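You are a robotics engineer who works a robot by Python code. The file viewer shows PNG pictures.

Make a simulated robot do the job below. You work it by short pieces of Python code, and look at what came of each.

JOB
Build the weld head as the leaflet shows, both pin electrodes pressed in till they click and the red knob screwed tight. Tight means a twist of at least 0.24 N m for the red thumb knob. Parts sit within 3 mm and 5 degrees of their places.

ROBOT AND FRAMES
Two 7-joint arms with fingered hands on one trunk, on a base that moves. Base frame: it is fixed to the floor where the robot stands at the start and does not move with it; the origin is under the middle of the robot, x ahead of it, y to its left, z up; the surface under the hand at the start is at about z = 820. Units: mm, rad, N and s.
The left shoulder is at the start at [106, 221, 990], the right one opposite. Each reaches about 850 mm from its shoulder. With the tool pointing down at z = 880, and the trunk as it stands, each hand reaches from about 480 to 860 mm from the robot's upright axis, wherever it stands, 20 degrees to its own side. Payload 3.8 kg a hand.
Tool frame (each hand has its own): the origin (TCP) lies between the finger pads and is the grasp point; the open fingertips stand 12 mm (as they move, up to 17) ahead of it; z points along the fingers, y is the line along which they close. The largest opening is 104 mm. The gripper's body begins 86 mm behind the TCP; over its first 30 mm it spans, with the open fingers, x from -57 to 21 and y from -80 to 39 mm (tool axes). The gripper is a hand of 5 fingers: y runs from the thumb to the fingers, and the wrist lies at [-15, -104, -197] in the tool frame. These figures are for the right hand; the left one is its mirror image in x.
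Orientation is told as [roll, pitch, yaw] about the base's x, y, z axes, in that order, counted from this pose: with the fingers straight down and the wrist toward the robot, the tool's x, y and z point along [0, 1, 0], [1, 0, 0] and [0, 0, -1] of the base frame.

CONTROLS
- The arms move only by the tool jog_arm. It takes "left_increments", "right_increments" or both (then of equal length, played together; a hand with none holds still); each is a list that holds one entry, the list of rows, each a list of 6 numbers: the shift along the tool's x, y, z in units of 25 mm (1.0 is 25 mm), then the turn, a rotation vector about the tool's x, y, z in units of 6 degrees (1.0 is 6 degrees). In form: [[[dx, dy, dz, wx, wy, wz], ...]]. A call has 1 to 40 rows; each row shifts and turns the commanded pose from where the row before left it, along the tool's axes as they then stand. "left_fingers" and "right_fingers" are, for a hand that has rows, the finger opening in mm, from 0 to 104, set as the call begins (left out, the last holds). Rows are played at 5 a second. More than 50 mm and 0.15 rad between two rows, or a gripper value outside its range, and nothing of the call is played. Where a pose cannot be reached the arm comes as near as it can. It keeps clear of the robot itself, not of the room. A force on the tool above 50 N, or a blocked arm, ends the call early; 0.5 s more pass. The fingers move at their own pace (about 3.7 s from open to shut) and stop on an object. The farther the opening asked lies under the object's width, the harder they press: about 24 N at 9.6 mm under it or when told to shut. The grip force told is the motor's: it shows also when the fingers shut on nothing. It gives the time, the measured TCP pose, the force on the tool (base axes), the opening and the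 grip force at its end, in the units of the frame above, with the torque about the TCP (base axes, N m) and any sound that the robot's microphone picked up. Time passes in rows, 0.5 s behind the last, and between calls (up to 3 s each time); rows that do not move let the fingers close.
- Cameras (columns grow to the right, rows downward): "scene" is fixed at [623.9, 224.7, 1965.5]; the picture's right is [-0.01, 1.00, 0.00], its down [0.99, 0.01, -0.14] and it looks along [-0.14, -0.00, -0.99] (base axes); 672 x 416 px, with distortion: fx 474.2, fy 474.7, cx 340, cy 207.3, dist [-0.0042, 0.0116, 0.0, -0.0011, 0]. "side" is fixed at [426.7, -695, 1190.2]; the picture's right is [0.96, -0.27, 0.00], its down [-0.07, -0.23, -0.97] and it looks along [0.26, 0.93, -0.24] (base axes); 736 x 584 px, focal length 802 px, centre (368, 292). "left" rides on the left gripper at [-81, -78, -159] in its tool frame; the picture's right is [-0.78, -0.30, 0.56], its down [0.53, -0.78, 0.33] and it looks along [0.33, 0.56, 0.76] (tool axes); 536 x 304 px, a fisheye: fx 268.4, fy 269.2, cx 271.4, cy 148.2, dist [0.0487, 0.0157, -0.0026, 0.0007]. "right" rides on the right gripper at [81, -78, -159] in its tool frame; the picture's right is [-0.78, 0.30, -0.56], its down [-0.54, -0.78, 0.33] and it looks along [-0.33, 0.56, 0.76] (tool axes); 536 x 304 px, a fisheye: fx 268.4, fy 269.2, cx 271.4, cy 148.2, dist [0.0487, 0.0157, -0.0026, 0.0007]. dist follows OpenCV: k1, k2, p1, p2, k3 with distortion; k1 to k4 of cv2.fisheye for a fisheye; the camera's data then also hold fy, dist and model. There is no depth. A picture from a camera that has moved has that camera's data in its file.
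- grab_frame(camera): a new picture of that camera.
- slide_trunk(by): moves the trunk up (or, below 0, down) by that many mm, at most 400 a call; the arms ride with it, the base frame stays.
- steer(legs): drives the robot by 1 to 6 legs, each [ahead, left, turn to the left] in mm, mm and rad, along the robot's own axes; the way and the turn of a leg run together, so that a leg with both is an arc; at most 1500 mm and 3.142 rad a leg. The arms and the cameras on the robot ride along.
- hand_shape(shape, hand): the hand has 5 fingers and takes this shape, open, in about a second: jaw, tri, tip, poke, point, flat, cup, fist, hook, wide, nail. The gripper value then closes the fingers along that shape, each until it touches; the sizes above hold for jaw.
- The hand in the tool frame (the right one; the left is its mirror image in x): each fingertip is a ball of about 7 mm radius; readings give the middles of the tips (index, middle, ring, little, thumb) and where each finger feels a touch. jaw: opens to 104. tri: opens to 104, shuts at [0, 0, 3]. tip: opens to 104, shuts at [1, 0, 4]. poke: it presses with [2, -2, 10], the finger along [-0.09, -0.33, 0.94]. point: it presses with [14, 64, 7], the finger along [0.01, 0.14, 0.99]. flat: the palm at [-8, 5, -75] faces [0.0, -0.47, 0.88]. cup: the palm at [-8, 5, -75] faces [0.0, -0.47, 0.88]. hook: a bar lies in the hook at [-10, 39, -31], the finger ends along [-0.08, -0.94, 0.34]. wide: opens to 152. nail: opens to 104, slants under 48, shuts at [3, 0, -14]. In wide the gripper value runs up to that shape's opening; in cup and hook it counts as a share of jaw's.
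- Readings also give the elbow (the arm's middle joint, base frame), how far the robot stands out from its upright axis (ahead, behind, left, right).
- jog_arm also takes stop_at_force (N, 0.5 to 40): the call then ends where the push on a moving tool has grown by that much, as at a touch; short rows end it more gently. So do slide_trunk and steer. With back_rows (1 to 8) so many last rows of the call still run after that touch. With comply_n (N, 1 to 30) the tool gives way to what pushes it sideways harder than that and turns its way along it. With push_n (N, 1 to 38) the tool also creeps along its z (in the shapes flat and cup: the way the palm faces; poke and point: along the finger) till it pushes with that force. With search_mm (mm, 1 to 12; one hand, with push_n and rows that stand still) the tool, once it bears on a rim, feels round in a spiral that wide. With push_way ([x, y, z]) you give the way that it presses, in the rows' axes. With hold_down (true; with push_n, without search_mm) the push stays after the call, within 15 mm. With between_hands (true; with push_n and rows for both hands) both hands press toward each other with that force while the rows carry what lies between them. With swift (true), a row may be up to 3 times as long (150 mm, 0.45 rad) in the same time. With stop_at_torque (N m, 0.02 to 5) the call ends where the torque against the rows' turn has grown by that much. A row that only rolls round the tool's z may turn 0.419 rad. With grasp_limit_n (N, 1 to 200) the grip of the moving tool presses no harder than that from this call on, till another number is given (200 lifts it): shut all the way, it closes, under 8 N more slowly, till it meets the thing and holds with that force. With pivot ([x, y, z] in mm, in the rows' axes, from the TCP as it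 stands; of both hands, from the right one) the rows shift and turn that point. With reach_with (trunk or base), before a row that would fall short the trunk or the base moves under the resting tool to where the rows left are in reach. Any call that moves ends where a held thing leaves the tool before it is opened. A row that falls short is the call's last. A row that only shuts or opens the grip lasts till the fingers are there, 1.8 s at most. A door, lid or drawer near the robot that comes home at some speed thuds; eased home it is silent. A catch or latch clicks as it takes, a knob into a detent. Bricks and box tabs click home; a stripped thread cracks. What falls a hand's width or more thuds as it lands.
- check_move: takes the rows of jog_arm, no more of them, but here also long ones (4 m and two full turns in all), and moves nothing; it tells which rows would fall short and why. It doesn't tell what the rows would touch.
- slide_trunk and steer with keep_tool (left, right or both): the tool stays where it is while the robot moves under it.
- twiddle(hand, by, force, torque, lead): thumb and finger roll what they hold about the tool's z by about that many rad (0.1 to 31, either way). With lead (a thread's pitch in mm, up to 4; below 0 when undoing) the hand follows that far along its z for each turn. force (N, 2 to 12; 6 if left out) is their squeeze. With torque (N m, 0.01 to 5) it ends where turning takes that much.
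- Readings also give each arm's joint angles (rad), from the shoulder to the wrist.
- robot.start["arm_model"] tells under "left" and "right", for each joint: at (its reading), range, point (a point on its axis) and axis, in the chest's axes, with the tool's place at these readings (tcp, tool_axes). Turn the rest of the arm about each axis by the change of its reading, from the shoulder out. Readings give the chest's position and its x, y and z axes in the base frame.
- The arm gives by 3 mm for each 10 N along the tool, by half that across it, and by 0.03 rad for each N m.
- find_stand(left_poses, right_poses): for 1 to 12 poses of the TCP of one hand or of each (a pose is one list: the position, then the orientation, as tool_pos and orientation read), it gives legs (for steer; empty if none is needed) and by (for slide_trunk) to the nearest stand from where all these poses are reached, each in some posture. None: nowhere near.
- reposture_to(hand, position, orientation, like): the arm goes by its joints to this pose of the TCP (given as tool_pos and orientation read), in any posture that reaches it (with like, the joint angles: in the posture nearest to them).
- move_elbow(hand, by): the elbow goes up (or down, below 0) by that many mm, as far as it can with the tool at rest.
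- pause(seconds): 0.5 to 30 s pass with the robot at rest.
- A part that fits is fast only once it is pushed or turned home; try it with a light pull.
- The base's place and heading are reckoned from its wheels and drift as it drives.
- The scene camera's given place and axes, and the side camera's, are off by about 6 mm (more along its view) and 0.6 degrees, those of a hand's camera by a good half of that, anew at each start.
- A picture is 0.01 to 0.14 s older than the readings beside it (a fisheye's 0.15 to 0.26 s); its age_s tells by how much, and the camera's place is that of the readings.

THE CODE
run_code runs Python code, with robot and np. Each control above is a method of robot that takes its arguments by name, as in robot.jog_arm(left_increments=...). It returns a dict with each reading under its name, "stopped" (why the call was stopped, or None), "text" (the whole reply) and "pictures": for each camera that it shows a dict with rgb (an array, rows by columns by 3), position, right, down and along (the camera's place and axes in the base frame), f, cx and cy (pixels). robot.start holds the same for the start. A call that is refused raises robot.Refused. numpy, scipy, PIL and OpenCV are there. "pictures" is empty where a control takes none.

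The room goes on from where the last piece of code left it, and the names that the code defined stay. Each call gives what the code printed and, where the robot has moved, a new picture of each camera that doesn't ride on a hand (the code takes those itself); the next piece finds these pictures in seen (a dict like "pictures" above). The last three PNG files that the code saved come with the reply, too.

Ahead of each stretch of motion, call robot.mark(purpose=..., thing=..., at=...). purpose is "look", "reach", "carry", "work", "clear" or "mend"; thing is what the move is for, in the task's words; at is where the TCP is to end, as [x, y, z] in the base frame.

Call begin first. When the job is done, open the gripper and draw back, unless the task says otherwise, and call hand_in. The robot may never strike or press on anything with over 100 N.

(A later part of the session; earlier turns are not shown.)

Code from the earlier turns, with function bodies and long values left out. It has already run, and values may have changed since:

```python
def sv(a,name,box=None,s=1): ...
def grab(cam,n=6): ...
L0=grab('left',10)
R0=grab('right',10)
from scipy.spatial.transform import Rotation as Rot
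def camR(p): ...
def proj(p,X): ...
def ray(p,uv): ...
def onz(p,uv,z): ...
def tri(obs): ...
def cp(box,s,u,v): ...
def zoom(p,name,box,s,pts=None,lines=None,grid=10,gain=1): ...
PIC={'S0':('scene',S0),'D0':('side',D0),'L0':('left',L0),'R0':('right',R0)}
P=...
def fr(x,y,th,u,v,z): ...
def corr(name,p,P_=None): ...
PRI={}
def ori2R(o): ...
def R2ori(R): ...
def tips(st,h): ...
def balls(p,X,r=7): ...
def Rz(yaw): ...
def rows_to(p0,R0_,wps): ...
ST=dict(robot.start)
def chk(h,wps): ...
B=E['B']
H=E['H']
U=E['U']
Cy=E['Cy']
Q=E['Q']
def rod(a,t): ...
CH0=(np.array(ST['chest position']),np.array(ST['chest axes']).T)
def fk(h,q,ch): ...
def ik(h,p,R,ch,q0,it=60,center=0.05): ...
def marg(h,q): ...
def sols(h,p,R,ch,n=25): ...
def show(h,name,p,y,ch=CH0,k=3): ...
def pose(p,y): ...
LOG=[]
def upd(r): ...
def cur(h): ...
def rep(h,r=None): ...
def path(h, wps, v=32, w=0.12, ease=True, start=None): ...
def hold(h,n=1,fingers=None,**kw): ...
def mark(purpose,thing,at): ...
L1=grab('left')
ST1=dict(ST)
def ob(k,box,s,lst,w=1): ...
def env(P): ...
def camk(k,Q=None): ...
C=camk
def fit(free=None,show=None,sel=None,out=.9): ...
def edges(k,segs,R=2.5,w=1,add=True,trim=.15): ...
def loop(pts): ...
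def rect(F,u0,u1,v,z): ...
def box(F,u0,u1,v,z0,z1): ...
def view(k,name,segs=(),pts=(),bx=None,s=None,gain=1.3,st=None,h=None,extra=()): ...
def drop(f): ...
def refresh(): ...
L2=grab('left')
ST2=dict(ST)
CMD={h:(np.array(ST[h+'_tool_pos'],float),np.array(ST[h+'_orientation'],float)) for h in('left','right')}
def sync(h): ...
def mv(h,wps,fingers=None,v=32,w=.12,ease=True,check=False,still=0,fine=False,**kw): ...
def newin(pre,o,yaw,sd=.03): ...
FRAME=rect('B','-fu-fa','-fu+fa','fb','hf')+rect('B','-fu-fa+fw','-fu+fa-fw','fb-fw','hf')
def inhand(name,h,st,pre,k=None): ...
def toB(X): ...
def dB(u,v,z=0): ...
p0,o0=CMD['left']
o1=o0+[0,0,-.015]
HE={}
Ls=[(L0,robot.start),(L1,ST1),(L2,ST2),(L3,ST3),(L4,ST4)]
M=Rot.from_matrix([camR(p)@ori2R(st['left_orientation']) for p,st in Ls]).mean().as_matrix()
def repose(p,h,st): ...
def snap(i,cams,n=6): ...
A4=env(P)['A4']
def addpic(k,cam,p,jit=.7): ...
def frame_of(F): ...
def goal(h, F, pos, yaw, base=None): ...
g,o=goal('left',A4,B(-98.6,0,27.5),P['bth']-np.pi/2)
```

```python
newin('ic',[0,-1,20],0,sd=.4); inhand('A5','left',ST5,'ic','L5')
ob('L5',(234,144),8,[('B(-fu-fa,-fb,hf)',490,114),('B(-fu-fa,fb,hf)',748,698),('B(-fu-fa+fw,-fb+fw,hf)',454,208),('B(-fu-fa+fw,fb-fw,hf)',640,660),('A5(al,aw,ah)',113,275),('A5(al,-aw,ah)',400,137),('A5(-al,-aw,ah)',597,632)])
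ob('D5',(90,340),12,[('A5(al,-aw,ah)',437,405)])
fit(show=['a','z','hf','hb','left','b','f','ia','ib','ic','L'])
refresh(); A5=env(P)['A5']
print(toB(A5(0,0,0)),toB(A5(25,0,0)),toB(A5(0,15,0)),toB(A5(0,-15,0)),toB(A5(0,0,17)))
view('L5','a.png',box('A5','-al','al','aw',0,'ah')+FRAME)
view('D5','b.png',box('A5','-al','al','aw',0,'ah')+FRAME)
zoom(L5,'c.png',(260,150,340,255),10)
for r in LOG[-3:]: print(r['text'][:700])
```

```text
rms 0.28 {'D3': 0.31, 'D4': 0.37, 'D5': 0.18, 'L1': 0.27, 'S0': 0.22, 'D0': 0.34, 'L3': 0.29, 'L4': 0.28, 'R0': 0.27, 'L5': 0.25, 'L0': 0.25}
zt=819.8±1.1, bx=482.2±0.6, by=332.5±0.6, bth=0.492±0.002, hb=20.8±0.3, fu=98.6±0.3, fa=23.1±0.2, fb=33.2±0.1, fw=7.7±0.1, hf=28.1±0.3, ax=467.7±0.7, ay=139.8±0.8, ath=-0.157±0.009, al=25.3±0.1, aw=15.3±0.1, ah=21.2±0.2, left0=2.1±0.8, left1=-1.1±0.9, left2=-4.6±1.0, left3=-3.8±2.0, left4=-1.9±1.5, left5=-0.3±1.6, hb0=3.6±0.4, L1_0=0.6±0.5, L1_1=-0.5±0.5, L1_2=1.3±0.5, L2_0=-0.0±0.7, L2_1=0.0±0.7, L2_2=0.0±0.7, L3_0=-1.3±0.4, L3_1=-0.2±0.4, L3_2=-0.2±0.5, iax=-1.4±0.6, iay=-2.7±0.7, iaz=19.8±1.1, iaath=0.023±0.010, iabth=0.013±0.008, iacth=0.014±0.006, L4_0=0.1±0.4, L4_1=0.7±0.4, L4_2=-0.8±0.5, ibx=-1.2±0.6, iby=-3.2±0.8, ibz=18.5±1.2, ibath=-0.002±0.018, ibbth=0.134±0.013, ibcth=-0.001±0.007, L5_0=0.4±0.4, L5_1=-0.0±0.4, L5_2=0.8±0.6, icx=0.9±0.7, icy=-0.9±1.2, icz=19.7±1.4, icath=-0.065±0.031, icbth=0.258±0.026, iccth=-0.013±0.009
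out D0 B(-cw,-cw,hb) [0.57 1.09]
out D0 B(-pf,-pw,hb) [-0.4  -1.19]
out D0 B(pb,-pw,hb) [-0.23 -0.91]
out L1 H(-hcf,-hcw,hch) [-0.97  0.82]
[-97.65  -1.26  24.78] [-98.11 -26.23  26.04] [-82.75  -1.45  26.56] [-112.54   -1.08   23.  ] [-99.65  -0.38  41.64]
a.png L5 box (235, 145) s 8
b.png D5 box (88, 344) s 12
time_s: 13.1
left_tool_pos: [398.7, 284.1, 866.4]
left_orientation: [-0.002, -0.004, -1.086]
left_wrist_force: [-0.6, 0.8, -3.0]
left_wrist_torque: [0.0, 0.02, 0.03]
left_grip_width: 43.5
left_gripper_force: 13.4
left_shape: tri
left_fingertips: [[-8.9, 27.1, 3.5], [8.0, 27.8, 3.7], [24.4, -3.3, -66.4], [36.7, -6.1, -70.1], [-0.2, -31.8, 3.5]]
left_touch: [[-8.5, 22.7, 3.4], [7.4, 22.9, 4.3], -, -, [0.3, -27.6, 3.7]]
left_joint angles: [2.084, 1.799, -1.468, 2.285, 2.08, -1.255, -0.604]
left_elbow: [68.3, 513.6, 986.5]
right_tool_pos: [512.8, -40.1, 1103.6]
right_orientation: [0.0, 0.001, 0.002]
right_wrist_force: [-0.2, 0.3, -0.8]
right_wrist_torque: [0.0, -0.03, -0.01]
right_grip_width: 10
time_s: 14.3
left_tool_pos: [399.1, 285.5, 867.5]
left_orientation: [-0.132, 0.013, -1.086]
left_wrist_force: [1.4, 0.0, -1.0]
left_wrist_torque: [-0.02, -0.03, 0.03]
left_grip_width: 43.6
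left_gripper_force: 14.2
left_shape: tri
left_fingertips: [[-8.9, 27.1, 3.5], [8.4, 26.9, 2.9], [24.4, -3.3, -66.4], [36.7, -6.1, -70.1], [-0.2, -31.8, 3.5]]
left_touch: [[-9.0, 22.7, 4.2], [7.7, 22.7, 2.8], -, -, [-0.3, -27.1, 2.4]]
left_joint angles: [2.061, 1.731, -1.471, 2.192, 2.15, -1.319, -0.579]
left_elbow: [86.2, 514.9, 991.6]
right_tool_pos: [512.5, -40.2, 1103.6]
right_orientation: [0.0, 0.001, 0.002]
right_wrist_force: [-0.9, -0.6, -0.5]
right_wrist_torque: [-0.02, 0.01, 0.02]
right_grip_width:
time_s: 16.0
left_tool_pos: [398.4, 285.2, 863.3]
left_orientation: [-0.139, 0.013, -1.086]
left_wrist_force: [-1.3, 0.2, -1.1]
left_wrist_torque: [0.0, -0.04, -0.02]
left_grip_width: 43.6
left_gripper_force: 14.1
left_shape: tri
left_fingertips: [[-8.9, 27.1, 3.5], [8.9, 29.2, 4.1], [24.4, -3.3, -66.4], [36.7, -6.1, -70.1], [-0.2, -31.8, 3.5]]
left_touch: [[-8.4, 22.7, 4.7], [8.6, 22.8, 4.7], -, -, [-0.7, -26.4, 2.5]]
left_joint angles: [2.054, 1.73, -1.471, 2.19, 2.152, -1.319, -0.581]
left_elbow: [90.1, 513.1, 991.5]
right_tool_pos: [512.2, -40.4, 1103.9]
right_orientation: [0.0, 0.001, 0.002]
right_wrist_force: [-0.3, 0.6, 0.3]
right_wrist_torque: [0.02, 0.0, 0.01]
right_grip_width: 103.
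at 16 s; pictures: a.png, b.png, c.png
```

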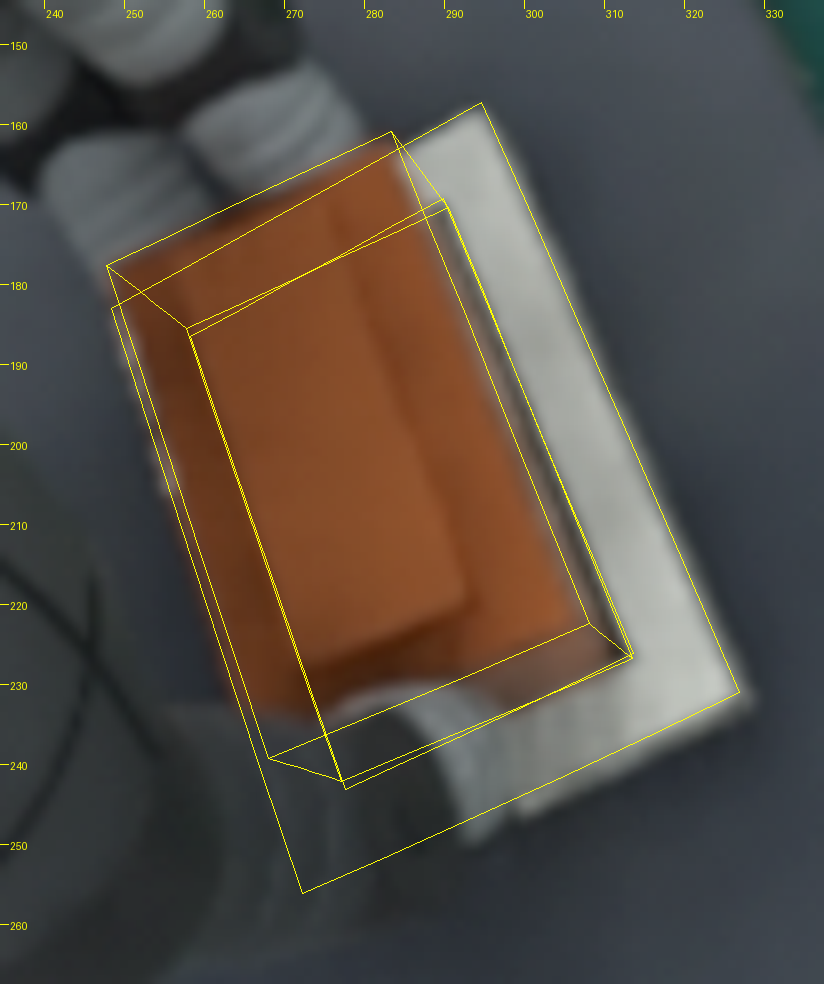

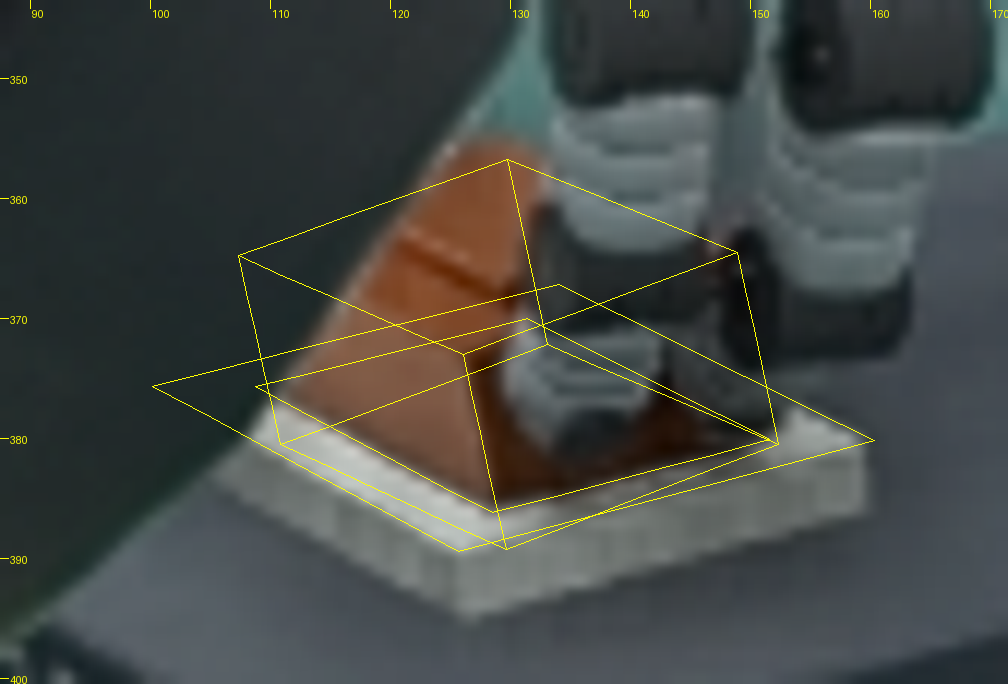

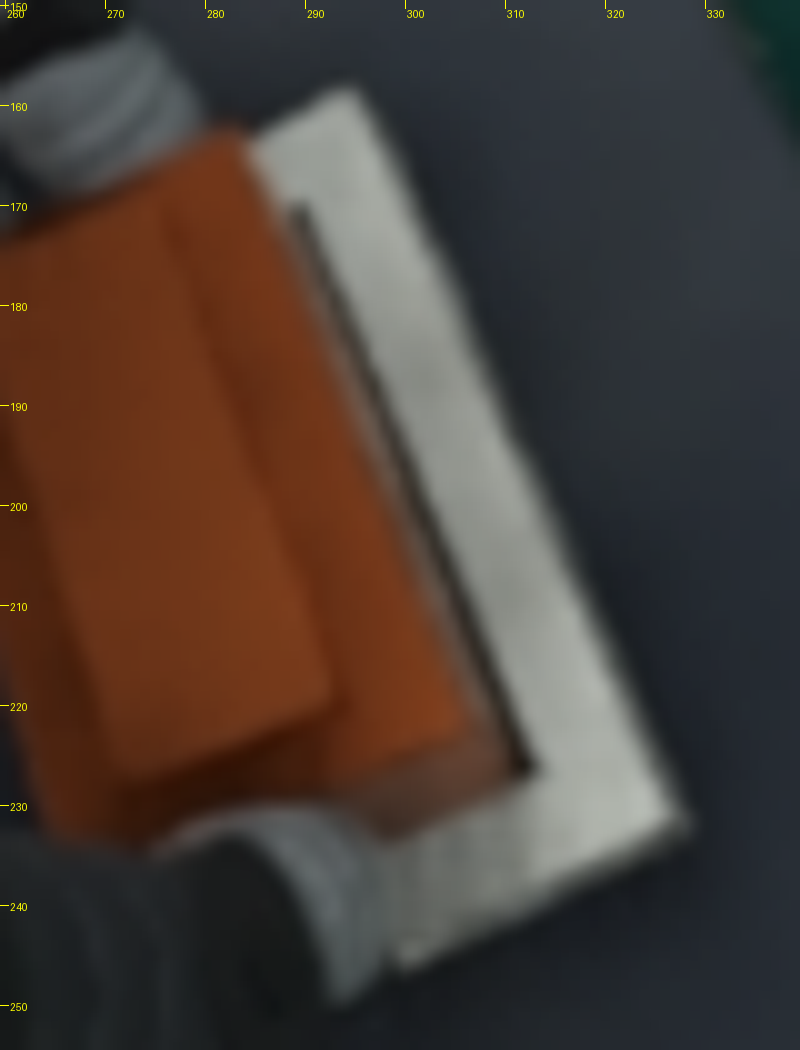

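```python
p0,o0=CMD['left']
mark('carry','copper anvil',p0+dB(-2.2,0,-1.5))
r=mv('left',[(p0+dB(-2.2,0.3,0),o0),(p0+dB(-2.2,0.3,-1.5),o0)],v=1.2,stop_at_force=7,still=2)
snap(6,['left','side'])
SEAT=box('B','-fu-aw','-fu+aw','al','hb','hb+ah')
view('L6','a.png',SEAT+FRAME)
view('D6','b.png',SEAT,bx=(90,340,170,410))
```

```text
t 17.5 stopped: None | left [397.3, 285.3, 863.9] [-0.137, 0.012, -1.082] F [-0.1, -0.1, -1.5] T [-0.01, 0.01, 0.07] w 43.2 gf 13.2
    {'left_mean force': [-0.17, 0.56, -2.45], 'left_touch': [[-9.4, 23.2, 4.1], [8.1, 23.6, 3.7], None, None, [-0.2, -26.0, 3.2]], 'right_mean force': [-0.28, -0.11, -0.19], "left joints allow a turn about the tool's z of": [2.618, -0.873]}
   meas-cmd [0.98 0.87 2.1 ]
a.png L6 box (234, 145) s 9
b.png D6 box (90, 340) s 12
at 18 s; pictures: scene, side, a.png, b.png
```

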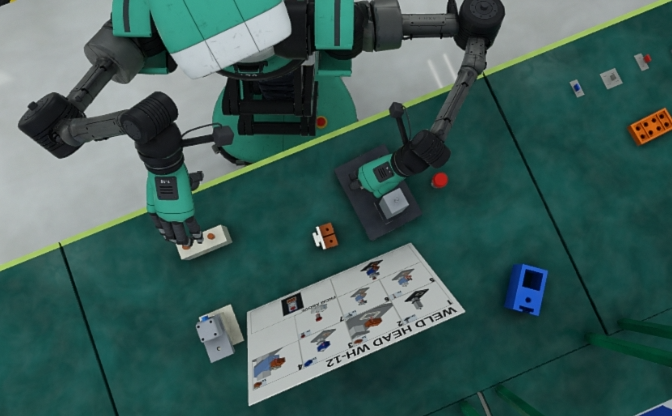

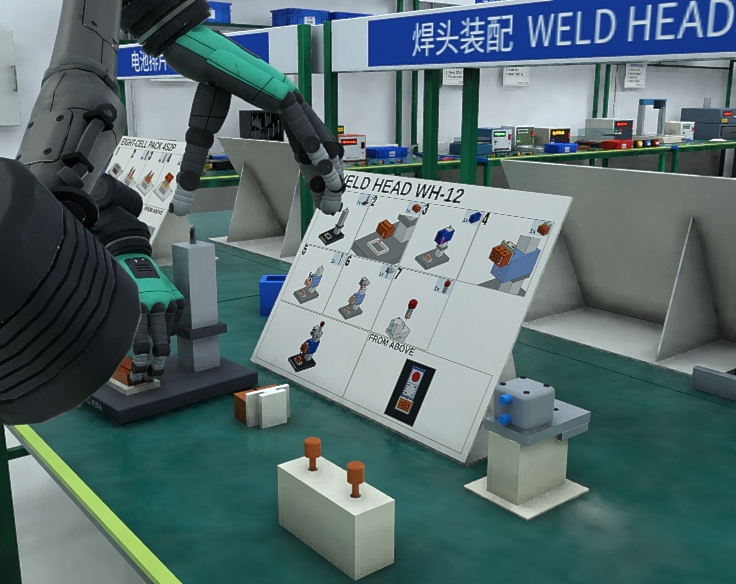

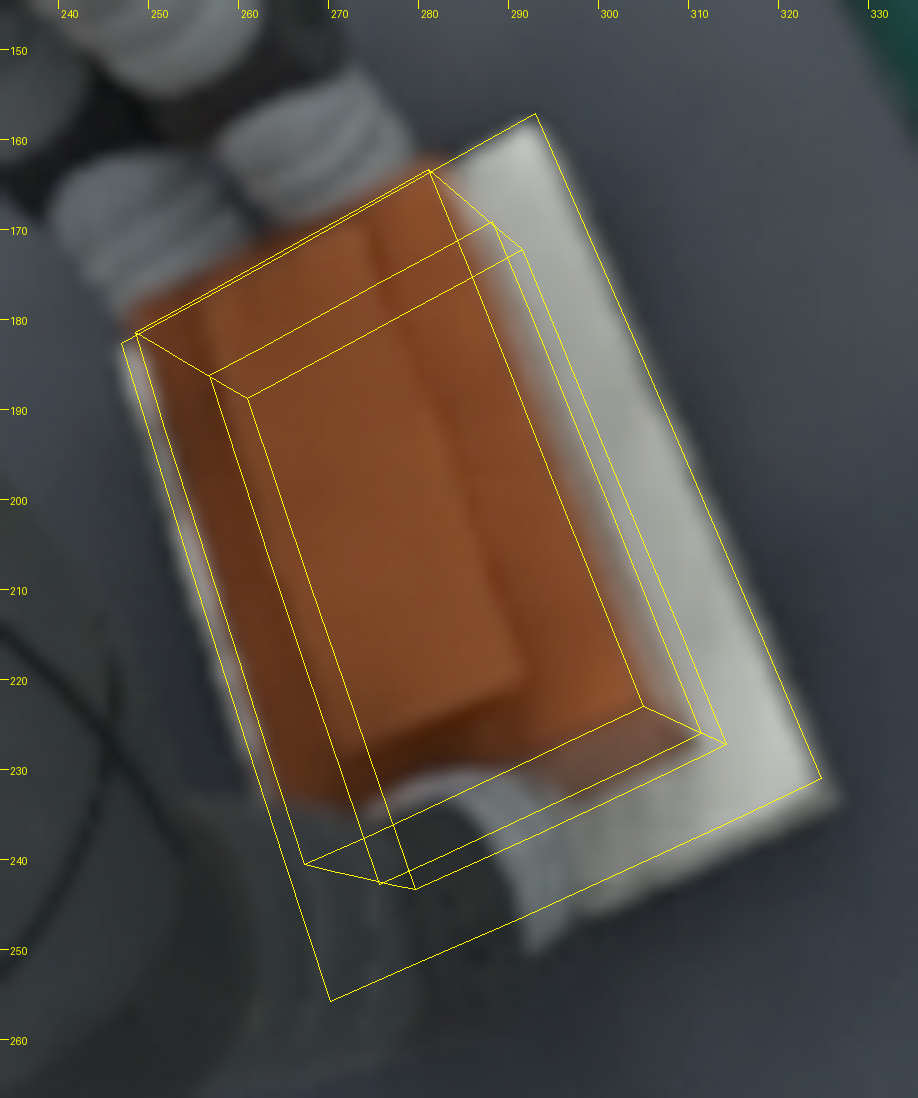

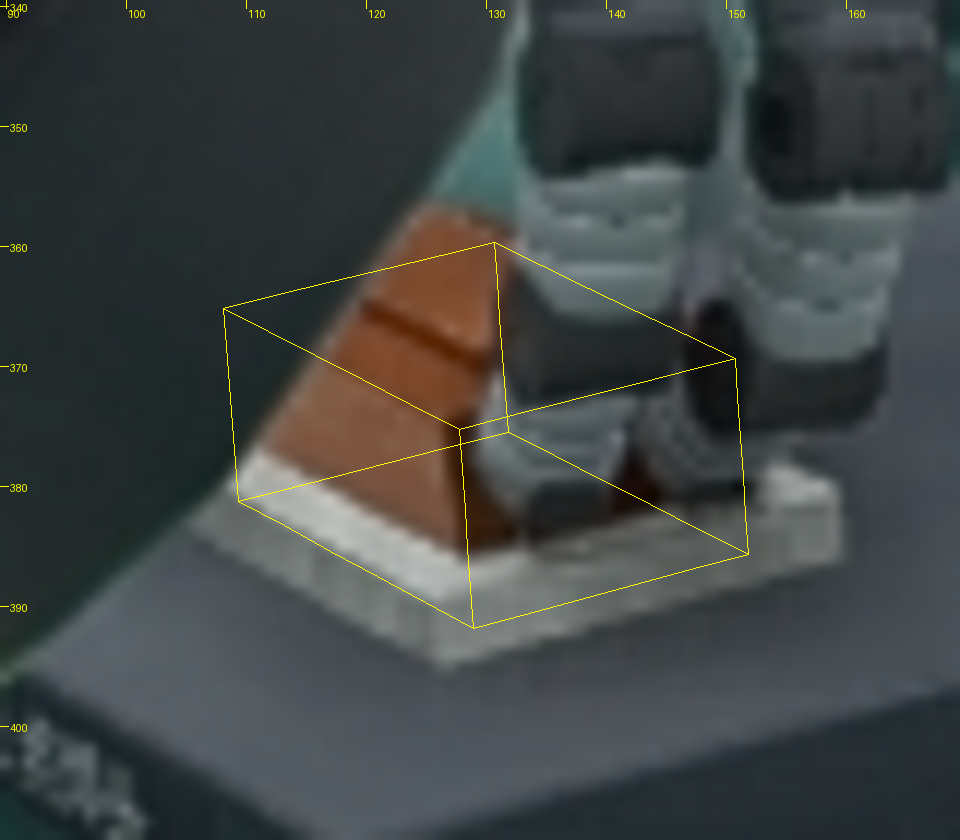

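```python
def lean(yaw,head,t):
    # tool at yaw, wrist leaning by t toward the compass heading head
    ax=np.array([-np.sin(head),np.cos(head),0]); return Rot.from_rotvec(ax*t).as_matrix()@Rz(yaw)
def chest(X,Y,th,dz=0):
    Rb=Rot.from_rotvec([0,0,th]).as_matrix(); return (np.array([X,Y,dz])+Rb@CH0[0],Rb@CH0[1])
qL=np.array([1.9,1.2,-1.2,1.6,1.4,-1.4,.3]); qR=np.array([1.9,.4,-1.2,1.5,1.5,-1.4,0])
def mg(h,p,R,ch):
    q,e=ik(h,np.array(p,float),R,ch,qL if h=='left' else qR,it=40); return marg(h,q) if e<3e-3 else -e
fh=P['bth']+np.pi
def ev(X,Y,th,dz,tb=.25,thd=0,tc=.3):
    ch=chest(X,Y,th,dz)
    l=[mg('left',U(-30,0,50),lean(1.321,P['uth']+np.pi,tb),ch),mg('left',U(-30,0,85),lean(1.321,P['uth']+np.pi,tb),ch),mg('left',B(-30,0,275),lean(-1.078,fh,tb),ch),mg('left',B(-30,0,128),lean(-1.078,fh,tb),ch),mg('left',[412,450,870],Rz(0),ch),mg('left',B(0,0,275),Rz(0),ch)]
    r=[mg('right',H(0,0,22),lean(.347,P['hth']+np.pi,thd),ch),mg('right',B(-98,0,175),lean(2.063,fh,thd),ch),mg('right',Q(0,-30,80),Rz(1.),ch),mg('right',B(-98,14,230),Rz(1.2),ch),mg('right',B(-98,14,230),Rz(2.06),ch),mg('right',Cy(-48,0,97),lean(1.977,P['cth']+np.pi,tc),ch),mg('right',Cy(-48,0,175),lean(1.977,P['cth']+np.pi,tc),ch),mg('right',B(-48,0,270),lean(2.063,fh,tc),ch)]
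    print((X,Y,th,dz),np.array(l),np.array(r))
for a in [(0,0,0,0),(0,0,.4,0),(0,0,.4,100),(0,0,.7,100),(50,20,.3,0),(50,20,.5,100),(20,100,.3,0),(20,100,.3,100),(0,150,.3,0),(0,150,.3,100),(0,150,.1,0),(0,150,.1,100),(-20,200,.3,0),(-20,200,.3,100),(-20,200,.4,100)]: ev(*a)
```

```text
(0, 0, 0, 0) [-0.12 -0.13  0.27  0.39  0.27  0.19] [ 0.37  0.05  0.72  0.13 -0.18 -0.12 -0.18 -0.17]
(0, 0, 0.4, 0) [-0.36 -0.37  0.45  0.66  0.47  0.42] [0.52 0.62 0.44 0.58 0.56 0.4  0.27 0.58]
(0, 0, 0.4, 100) [-0.32 -0.33  0.61  0.56  0.44  0.55] [0.57 0.73 0.38 0.68 0.66 0.55 0.43 0.69]
(0, 0, 0.7, 100) [-0.57 -0.56  0.64  0.85  0.72  0.65] [0.31 0.55 0.27 0.42 0.65 0.63 0.43 0.66]
(50, 20, 0.3, 0) [-0.11 -0.13  0.41  0.38  0.21  0.33] [0.5  0.58 0.32 0.54 0.49 0.45 0.33 0.51]
(50, 20, 0.5, 100) [-0.24 -0.24  0.63  0.43  0.32  0.55] [0.31 0.56 0.17 0.46 0.67 0.65 0.48 0.67]
(20, 100, 0.3, 0) [-0.11 -0.12  0.48  0.4   0.14  0.37] [0.36 0.6  0.52 0.56 0.54 0.32 0.19 0.57]
(20, 100, 0.3, 100) [-0.09 -0.09  0.49  0.28  0.11  0.48] [0.36 0.58 0.46 0.42 0.67 0.46 0.35 0.69]
(0, 150, 0.3, 0) [-0.13 -0.14  0.52  0.46  0.15  0.38] [ 0.31  0.56  0.68  0.54  0.5   0.19 -0.07  0.54]
(0, 150, 0.3, 100) [-0.1  -0.11  0.54  0.34  0.11  0.49] [0.31 0.51 0.62 0.32 0.59 0.35 0.24 0.62]
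(0, 150, 0.1, 0) [0.33 0.18 0.45 0.29 0.   0.29] [ 0.5   0.57  0.65  0.61  0.51 -0.1  -0.16  0.57]
(0, 150, 0.1, 100) [ 0.42  0.38  0.38  0.17 -0.07  0.4 ] [ 0.5   0.69  0.72  0.5   0.64 -0.07 -0.08  0.71]
(-20, 200, 0.3, 0) [-0.15 -0.17  0.55  0.54  0.19  0.4 ] [ 0.29  0.51  0.66  0.49  0.45 -0.1  -0.17  0.49]
(-20, 200, 0.3, 100) [-0.16 -0.14  0.63  0.43  0.15  0.5 ] [ 0.29  0.46  0.71  0.26  0.54 -0.06 -0.09  0.57]
(-20, 200, 0.4, 100) [-0.23 -0.22  0.71  0.53  0.24  0.54] [ 0.21  0.37  0.61  0.18  0.45 -0.02 -0.05  0.49]
at 18 s; pictures: none, as the robot has not moved
```

```python
c=C('D0')
for uv in [(231,93),(255,103),(281,112)]:
    v=ray(c,uv); X=c['position']+v*(-70-c['position'][1])/v[1]; print(X-robot.start['right_tool_pos'])
p0,o0=CMD['left']
up=B(-115,15,125)
mark('clear','copper anvil',up)
r=hold('left',1,fingers=66)
r=mv('left',[(p0+[0,0,30],o0*[.6,.6,1]),(up,-.95)],fingers=90,v=25)
yb=P['uth']-np.pi/2; ob_=R2ori(lean(yb,P['uth']+np.pi,.04))
mark('reach','blue slide',U(-29,0,54))
r=upd(robot.hand_shape(shape='jaw',hand='left'))
wp=[([400,450,975],-.35),([540,600,965],.55),(U(-12,3,100),R2ori(lean(yb-.08,0,0))),(U(-27,0,82),ob_*[0,0,1])]
r=mv('left',wp+[(U(-29,0,54),ob_)],check=True)
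snap(7,['left','side','scene'])
view('L7','a.png',SEAT+FRAME)
view('D7','b.png',SEAT,bx=(90,340,170,410))
```

```text
[-19.25 -29.4   87.82]
[ -1.35 -29.4   80.46]
[ 18.51 -29.4   73.68]
t 19.0 stopped: None | left [397.3, 285.4, 863.9] [-0.135, 0.013, -1.083] F [0.0, 1.2, 0.2] T [0.0, -0.01, -0.01] w 66.4 gf 0.1
    {'left_mean force': [0.25, 0.25, -0.64], 'right_mean force': [0.24, 0.09, -0.06], "left joints allow a turn about the tool's z of": [2.618, -0.873]}
t 20.7 stopped: None | left [374.3, 291.1, 946.2] [0.004, 0.0, -0.945] F [0.0, -1.2, 0.3] T [0.0, 0.02, 0.0] w 91.8 gf 0.0
    {"left joints allow a turn about the tool's z of": [1.571, -0.698]}
   meas-cmd [ 0.61 -0.33  1.44]
22 left hand would fall short: row 21 (row 21: the arm is stretched; short by 8.0 mm and 0.017 rad; the last pose is in reach with the trunk moved by -50.0 mm; with reach_with the robot looks for a place from which the rows are in reach)
a.png L7 box (271, 161) s 11
b.png D7 box (90, 340) s 12
at 22 s; pictures: scene, side, a.png, b.png
```

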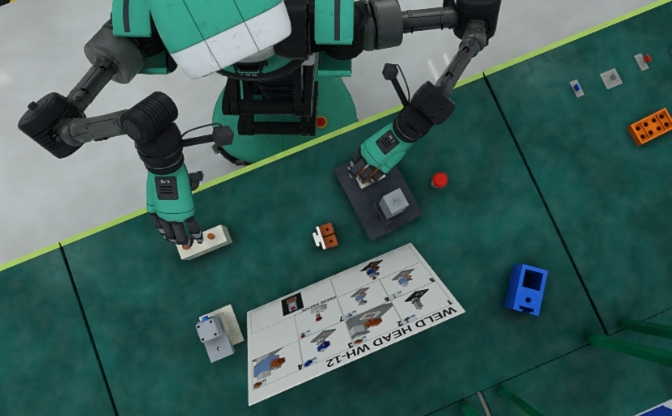

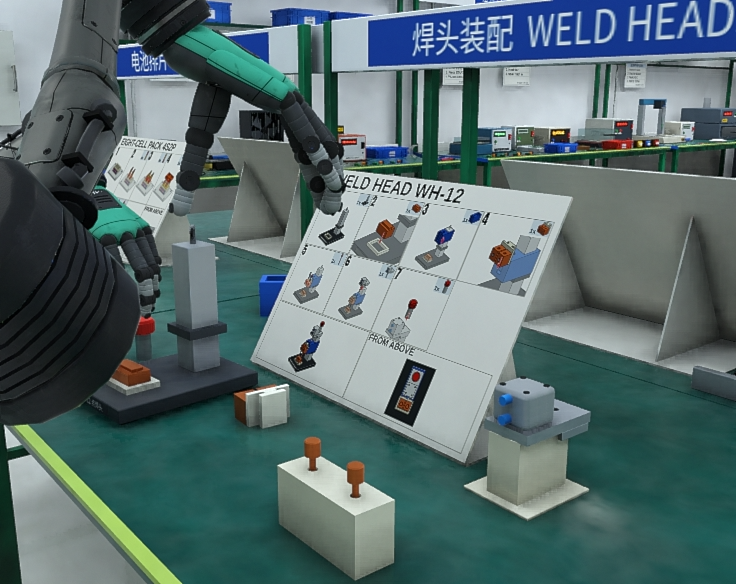

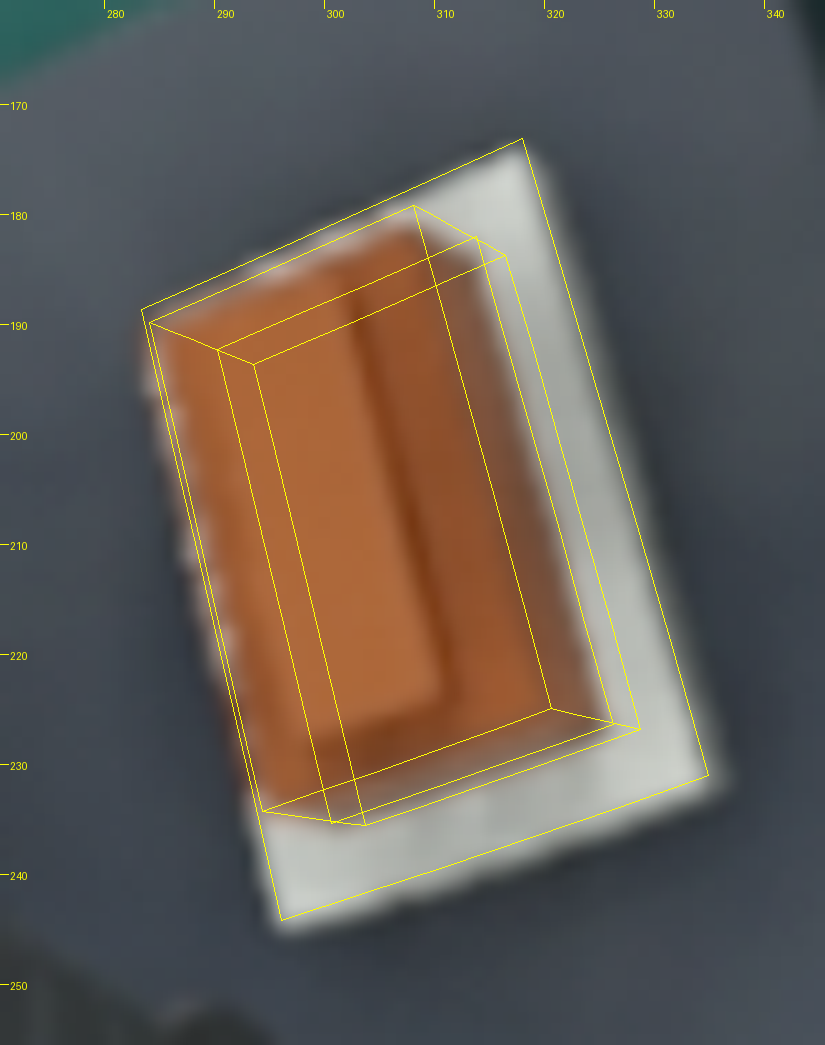

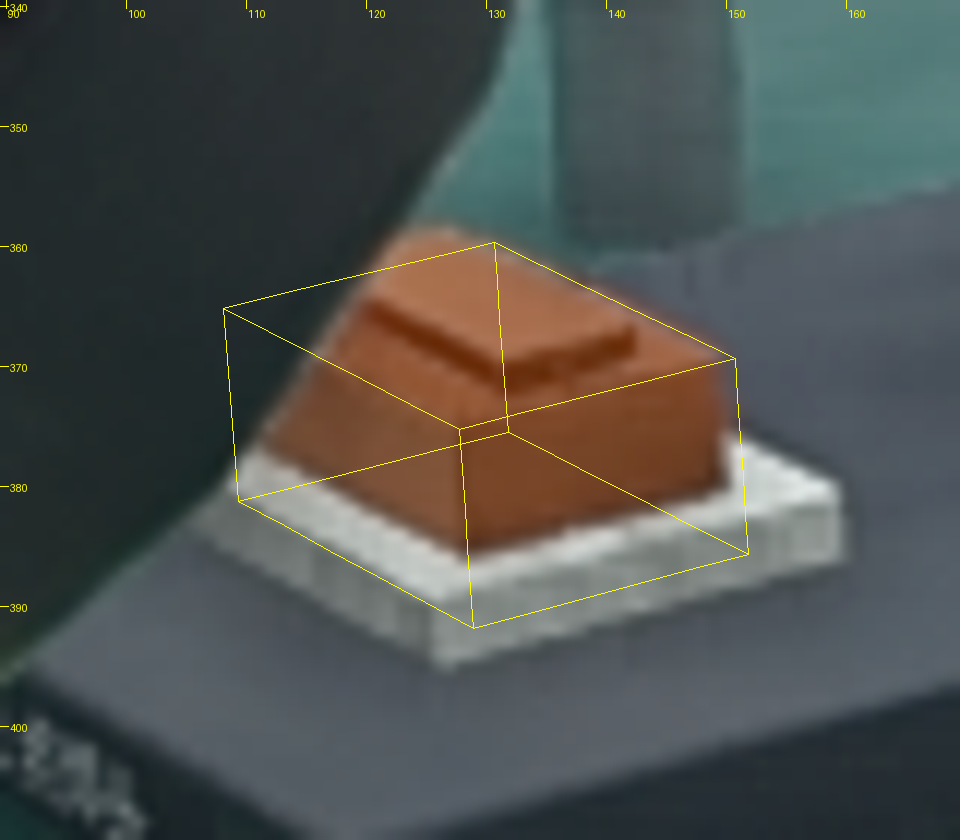

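```python
ob('L7',(271,161),11,[('B(-fu-fa,-fb,hf)',520,143),('B(-fu-fa,fb,hf)',712,782),('B(-fu+fa,fb,hf)',276,932)])
wp=[([400,450,975],-.35),([540,600,960],.55),(U(5,3,100),yb-.08),(U(-18,0,76),yb)]
r=mv('left',wp+[(U(-28,0,53),yb)],check=True)
if 'every row' in r['text']:
    r=mv('left',wp,fingers=88,v=36,w=.13); print(r['left_joint angles'],r['left_elbow'],r['chest position'])
    snap(8,['left','side','scene'])
    BLUE=lambda F:box(F,'-uf','ub','uw',0,'uh')+rect(F,'-us','us','us','uh')
    view('L8','a.png',BLUE('U'),['U(-ur,0,uh)','U(-ut,utw,uh)','U(-ut,-utw,uh)'])
```

```text
22 every row is in reach
t 26.3 stopped: None | left [656.5, 651.6, 897.0] [-0.005, -0.001, 1.325] F [0.2, -0.8, -0.5] T [0.01, 0.0, 0.0] w 88.7 gf 0.0
    {"left joints allow a turn about the tool's z of": [1.047, 0.0]}
   meas-cmd [-1.92  1.25  1.24]
[2.04, 0.799, -1.283, 0.452, 0.747, -1.417, 0.93] [326.5, 410.0, 1023.9] [68.1, 1.7, 1003.5]
a.png L8 box (222, 123) s 6
at 26 s; pictures: scene, side, a.png
```

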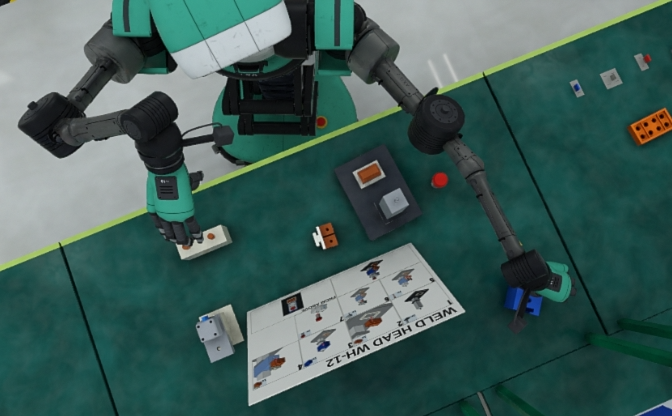

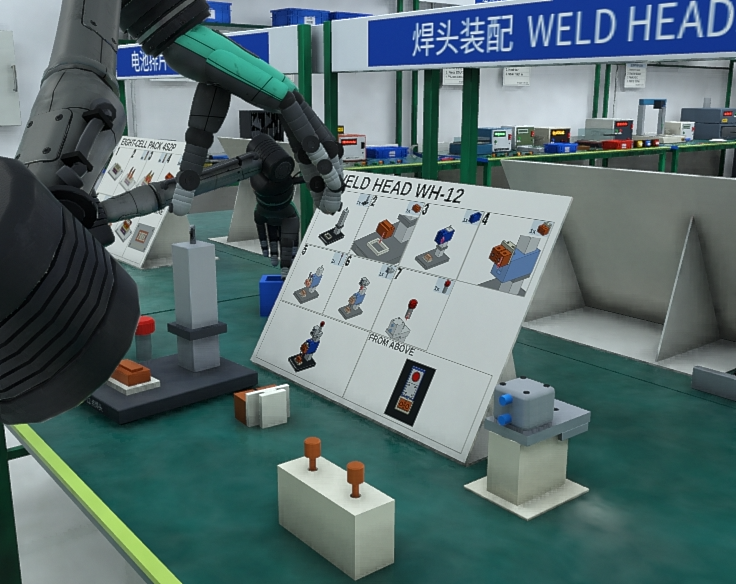

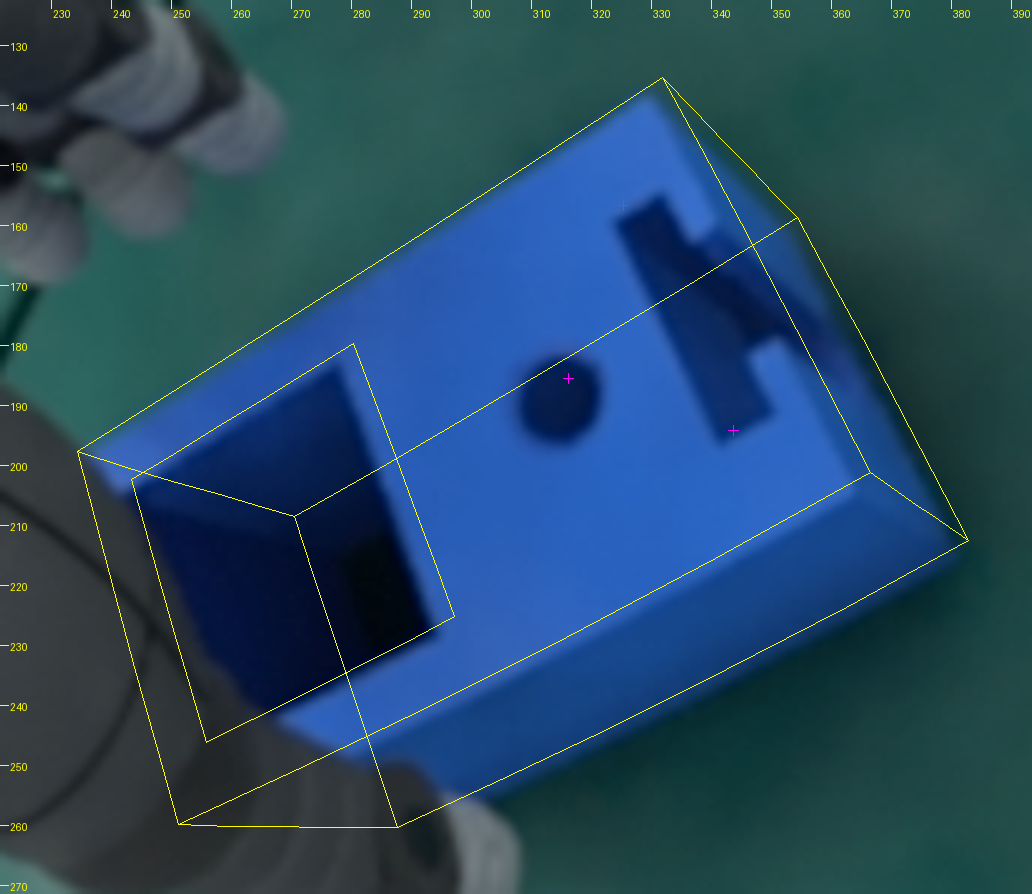

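```python
P.update(ut2=70,unw=9)
ob('L8',(222,123),6,[('U(-uf,-uw,uh)',650,92),('U(-uf,uw,uh)',858,490),('U(-us,-us,uh)',339,364),('U(-us,us,uh)',441,637),('U(us,-us,uh)',118,496),('U(-ur,0,uh)',559,400),('U(-ut,-utw,uh)',611,220),('U(-ut,utw,uh)',721,448),('U(-ut2,-utw,uh)',665,190),('U(-ut2,utw,uh)',777,414),('U(-ut2,-unw,uh)',691,243),('U(-ut2,unw,uh)',748,355),('U(-uf,unw,uh)',779,337)])
ob('L8',(222,123),6,[('U(-uf,uw,0)',957,550),('U(-uf,-uw,0)',786,228)],.4)
fit(show=['u','z','left','b','c','L8'],out=1.2); refresh()
yb=P['uth']-np.pi/2; g=U(-28,0,P['uh']-7); print(g)
r=mv('left',[(g,yb)],check=True)
mark('reach','blue slide',g)
r=mv('left',[(g,yb)],v=12,fingers=76)
r=hold('left',1,fingers=44,grasp_limit_n=200); print(r['left_fingertips'])
snap(9,['left'])
view('L9','a.png',BLUE('U'),['U(-ur,0,uh)','U(-ut,utw,uh)','U(-ut,-utw,uh)'])
```

```text
rms 0.28 {'D3': 0.31, 'D4': 0.37, 'D5': 0.14, 'L1': 0.27, 'S0': 0.23, 'D0': 0.34, 'L3': 0.29, 'L7': 0.25, 'L4': 0.29, 'L8': 0.22, 'R0': 0.27, 'L5': 0.26, 'L0': 0.24}
zt=820.1±1.1, bx=481.8±0.5, by=332.1±0.5, bth=0.492±0.002, cw=19.7±0.1, cx=797.7±1.2, cy=-43.9±1.1, cth=0.405±0.004, cu=48.1±0.4, cs=14.1±0.1, chs=110.2±0.4, chp=73.6±0.4, cpb=21.0±0.5, cpf=71.9±0.5, cpw=25.6±0.2, left0=2.4±0.7, left1=-1.7±0.8, left2=-4.4±1.0, left3=-2.3±1.6, left4=-2.5±1.1, left5=-0.7±1.5, ux=639.4±0.7, uy=653.9±0.7, uth=2.894±0.003, ub=28.2±0.5, uf=75.0±0.4, uw=29.4±0.2, uh=59.2±0.6, us=20.4±0.1, ur=46.8±0.4, ut=62.8±0.4, utw=16.6±0.2, L8_0=0.8±0.6, L8_1=0.1±0.6, L8_2=-0.3±0.6, ut2=70.7±0.4, unw=8.3±0.2
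[666.58 647.08 872.26]
2 every row is in reach
t 27.5 stopped: None | left [666.9, 649.0, 875.5] [-0.005, -0.001, 1.325] F [-0.4, 0.6, -0.4] T [-0.02, 0.02, -0.01] w 74.1 gf 0.0
    {"left joints allow a turn about the tool's z of": [1.047, 0.0]}
   meas-cmd [0.32 1.92 3.24]
t 28.8 stopped: None | left [666.7, 646.8, 874.8] [-0.005, -0.001, 1.322] F [0.4, -1.1, -0.1] T [-0.05, -0.01, -0.05] w 49.1 gf 18.2
    {'left_mean force': [0.07, -0.2, 0.25], 'left_touch': [[-6.2, 28.1, 3.9], [11.5, 28.4, 4.2], [26.7, 28.2, -0.1], None, [0.1, -29.6, 3.1]], 'right_mean force': [0.28, 0.11, -0.01], "left joints allow a turn about the tool's z of": [1.047, 0.0]}
[[-5.8, 32.4, 3.8], [10.8, 32.6, 4.3], [26.7, 33.0, -0.1], [42.1, 29.0, -12.1], [0.1, -36.1, 2.9]]
a.png L9 box (194, 120) s 6
at 29 s; pictures: scene, side, a.png
```

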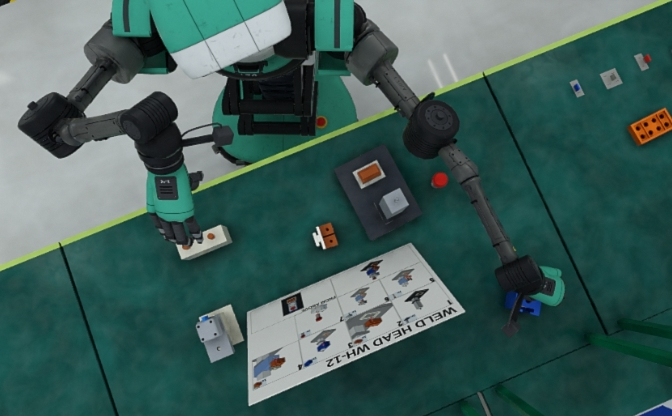

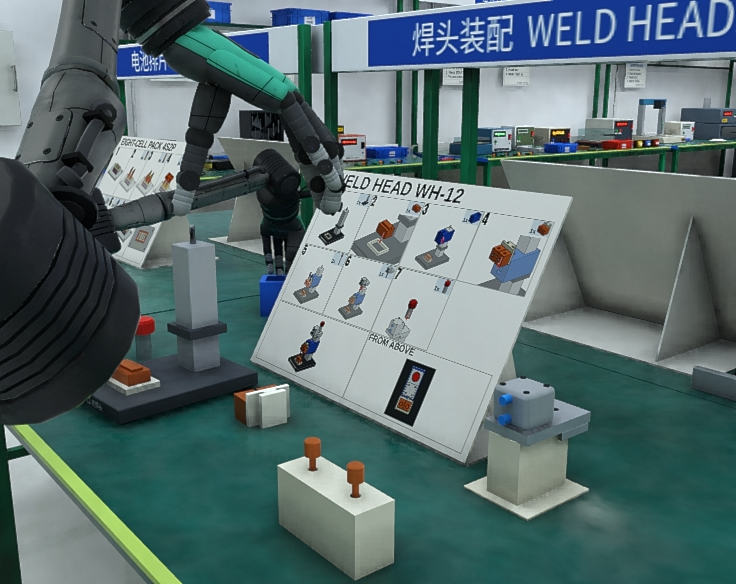

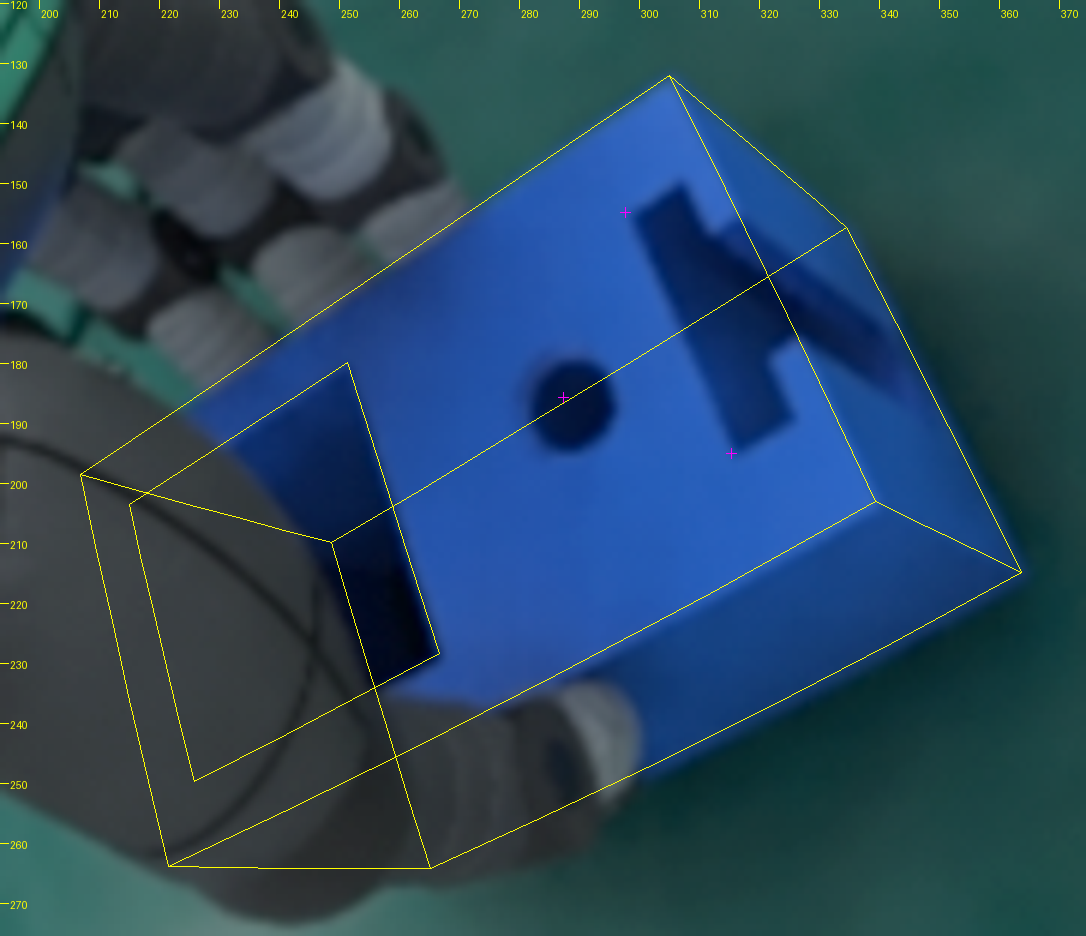

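```python
ya=P['bth']-np.pi/2
hov=B(-28,0,P['hc']+6+54.7)
w1=[(U(-24,0,70),yb),(U(0,3,100),yb-.1)]
w2=[([530,590,1010],.5),([475,460,1100],-.4),(hov+[0,10,38],ya+.05)]
mark('carry','blue slide',B(-28,0,P['hk']+54.7))
r=mv('left',w1+w2+[(hov,ya),(B(-28,0,P['hk']+54),ya)],check=True)
r=mv('left',w1,fingers=36,v=20)
snap(10,['left'])
newin('ua',[28,-.5,54.7],np.pi/2,sd=.1); inhand('U10','left',ST10,'ua','L10')
view('L10','a.png',BLUE('U10'),['U10(-ur,0,uh)','U10(-ut,utw,uh)','U10(-ut,-utw,uh)'])
```

```text
27 every row is in reach
t 30.2 stopped: None | left [639.0, 652.6, 921.3] [-0.001, -0.003, 1.227] F [0.2, -0.7, -5.7] T [0.0, 0.0, -0.03] w 46.4 gf 24.2
    {'left_touch': [[-6.0, 28.1, 4.6], [11.0, 28.5, 4.3], [28.3, 28.0, 0.2], None, [-0.1, -30.0, 3.3]], "left joints allow a turn about the tool's z of": [1.047, -0.175]}
   meas-cmd [0.3  1.57 1.22]
a.png L10 box (195, 120) s 6
at 30 s; pictures: scene, side, a.png
```

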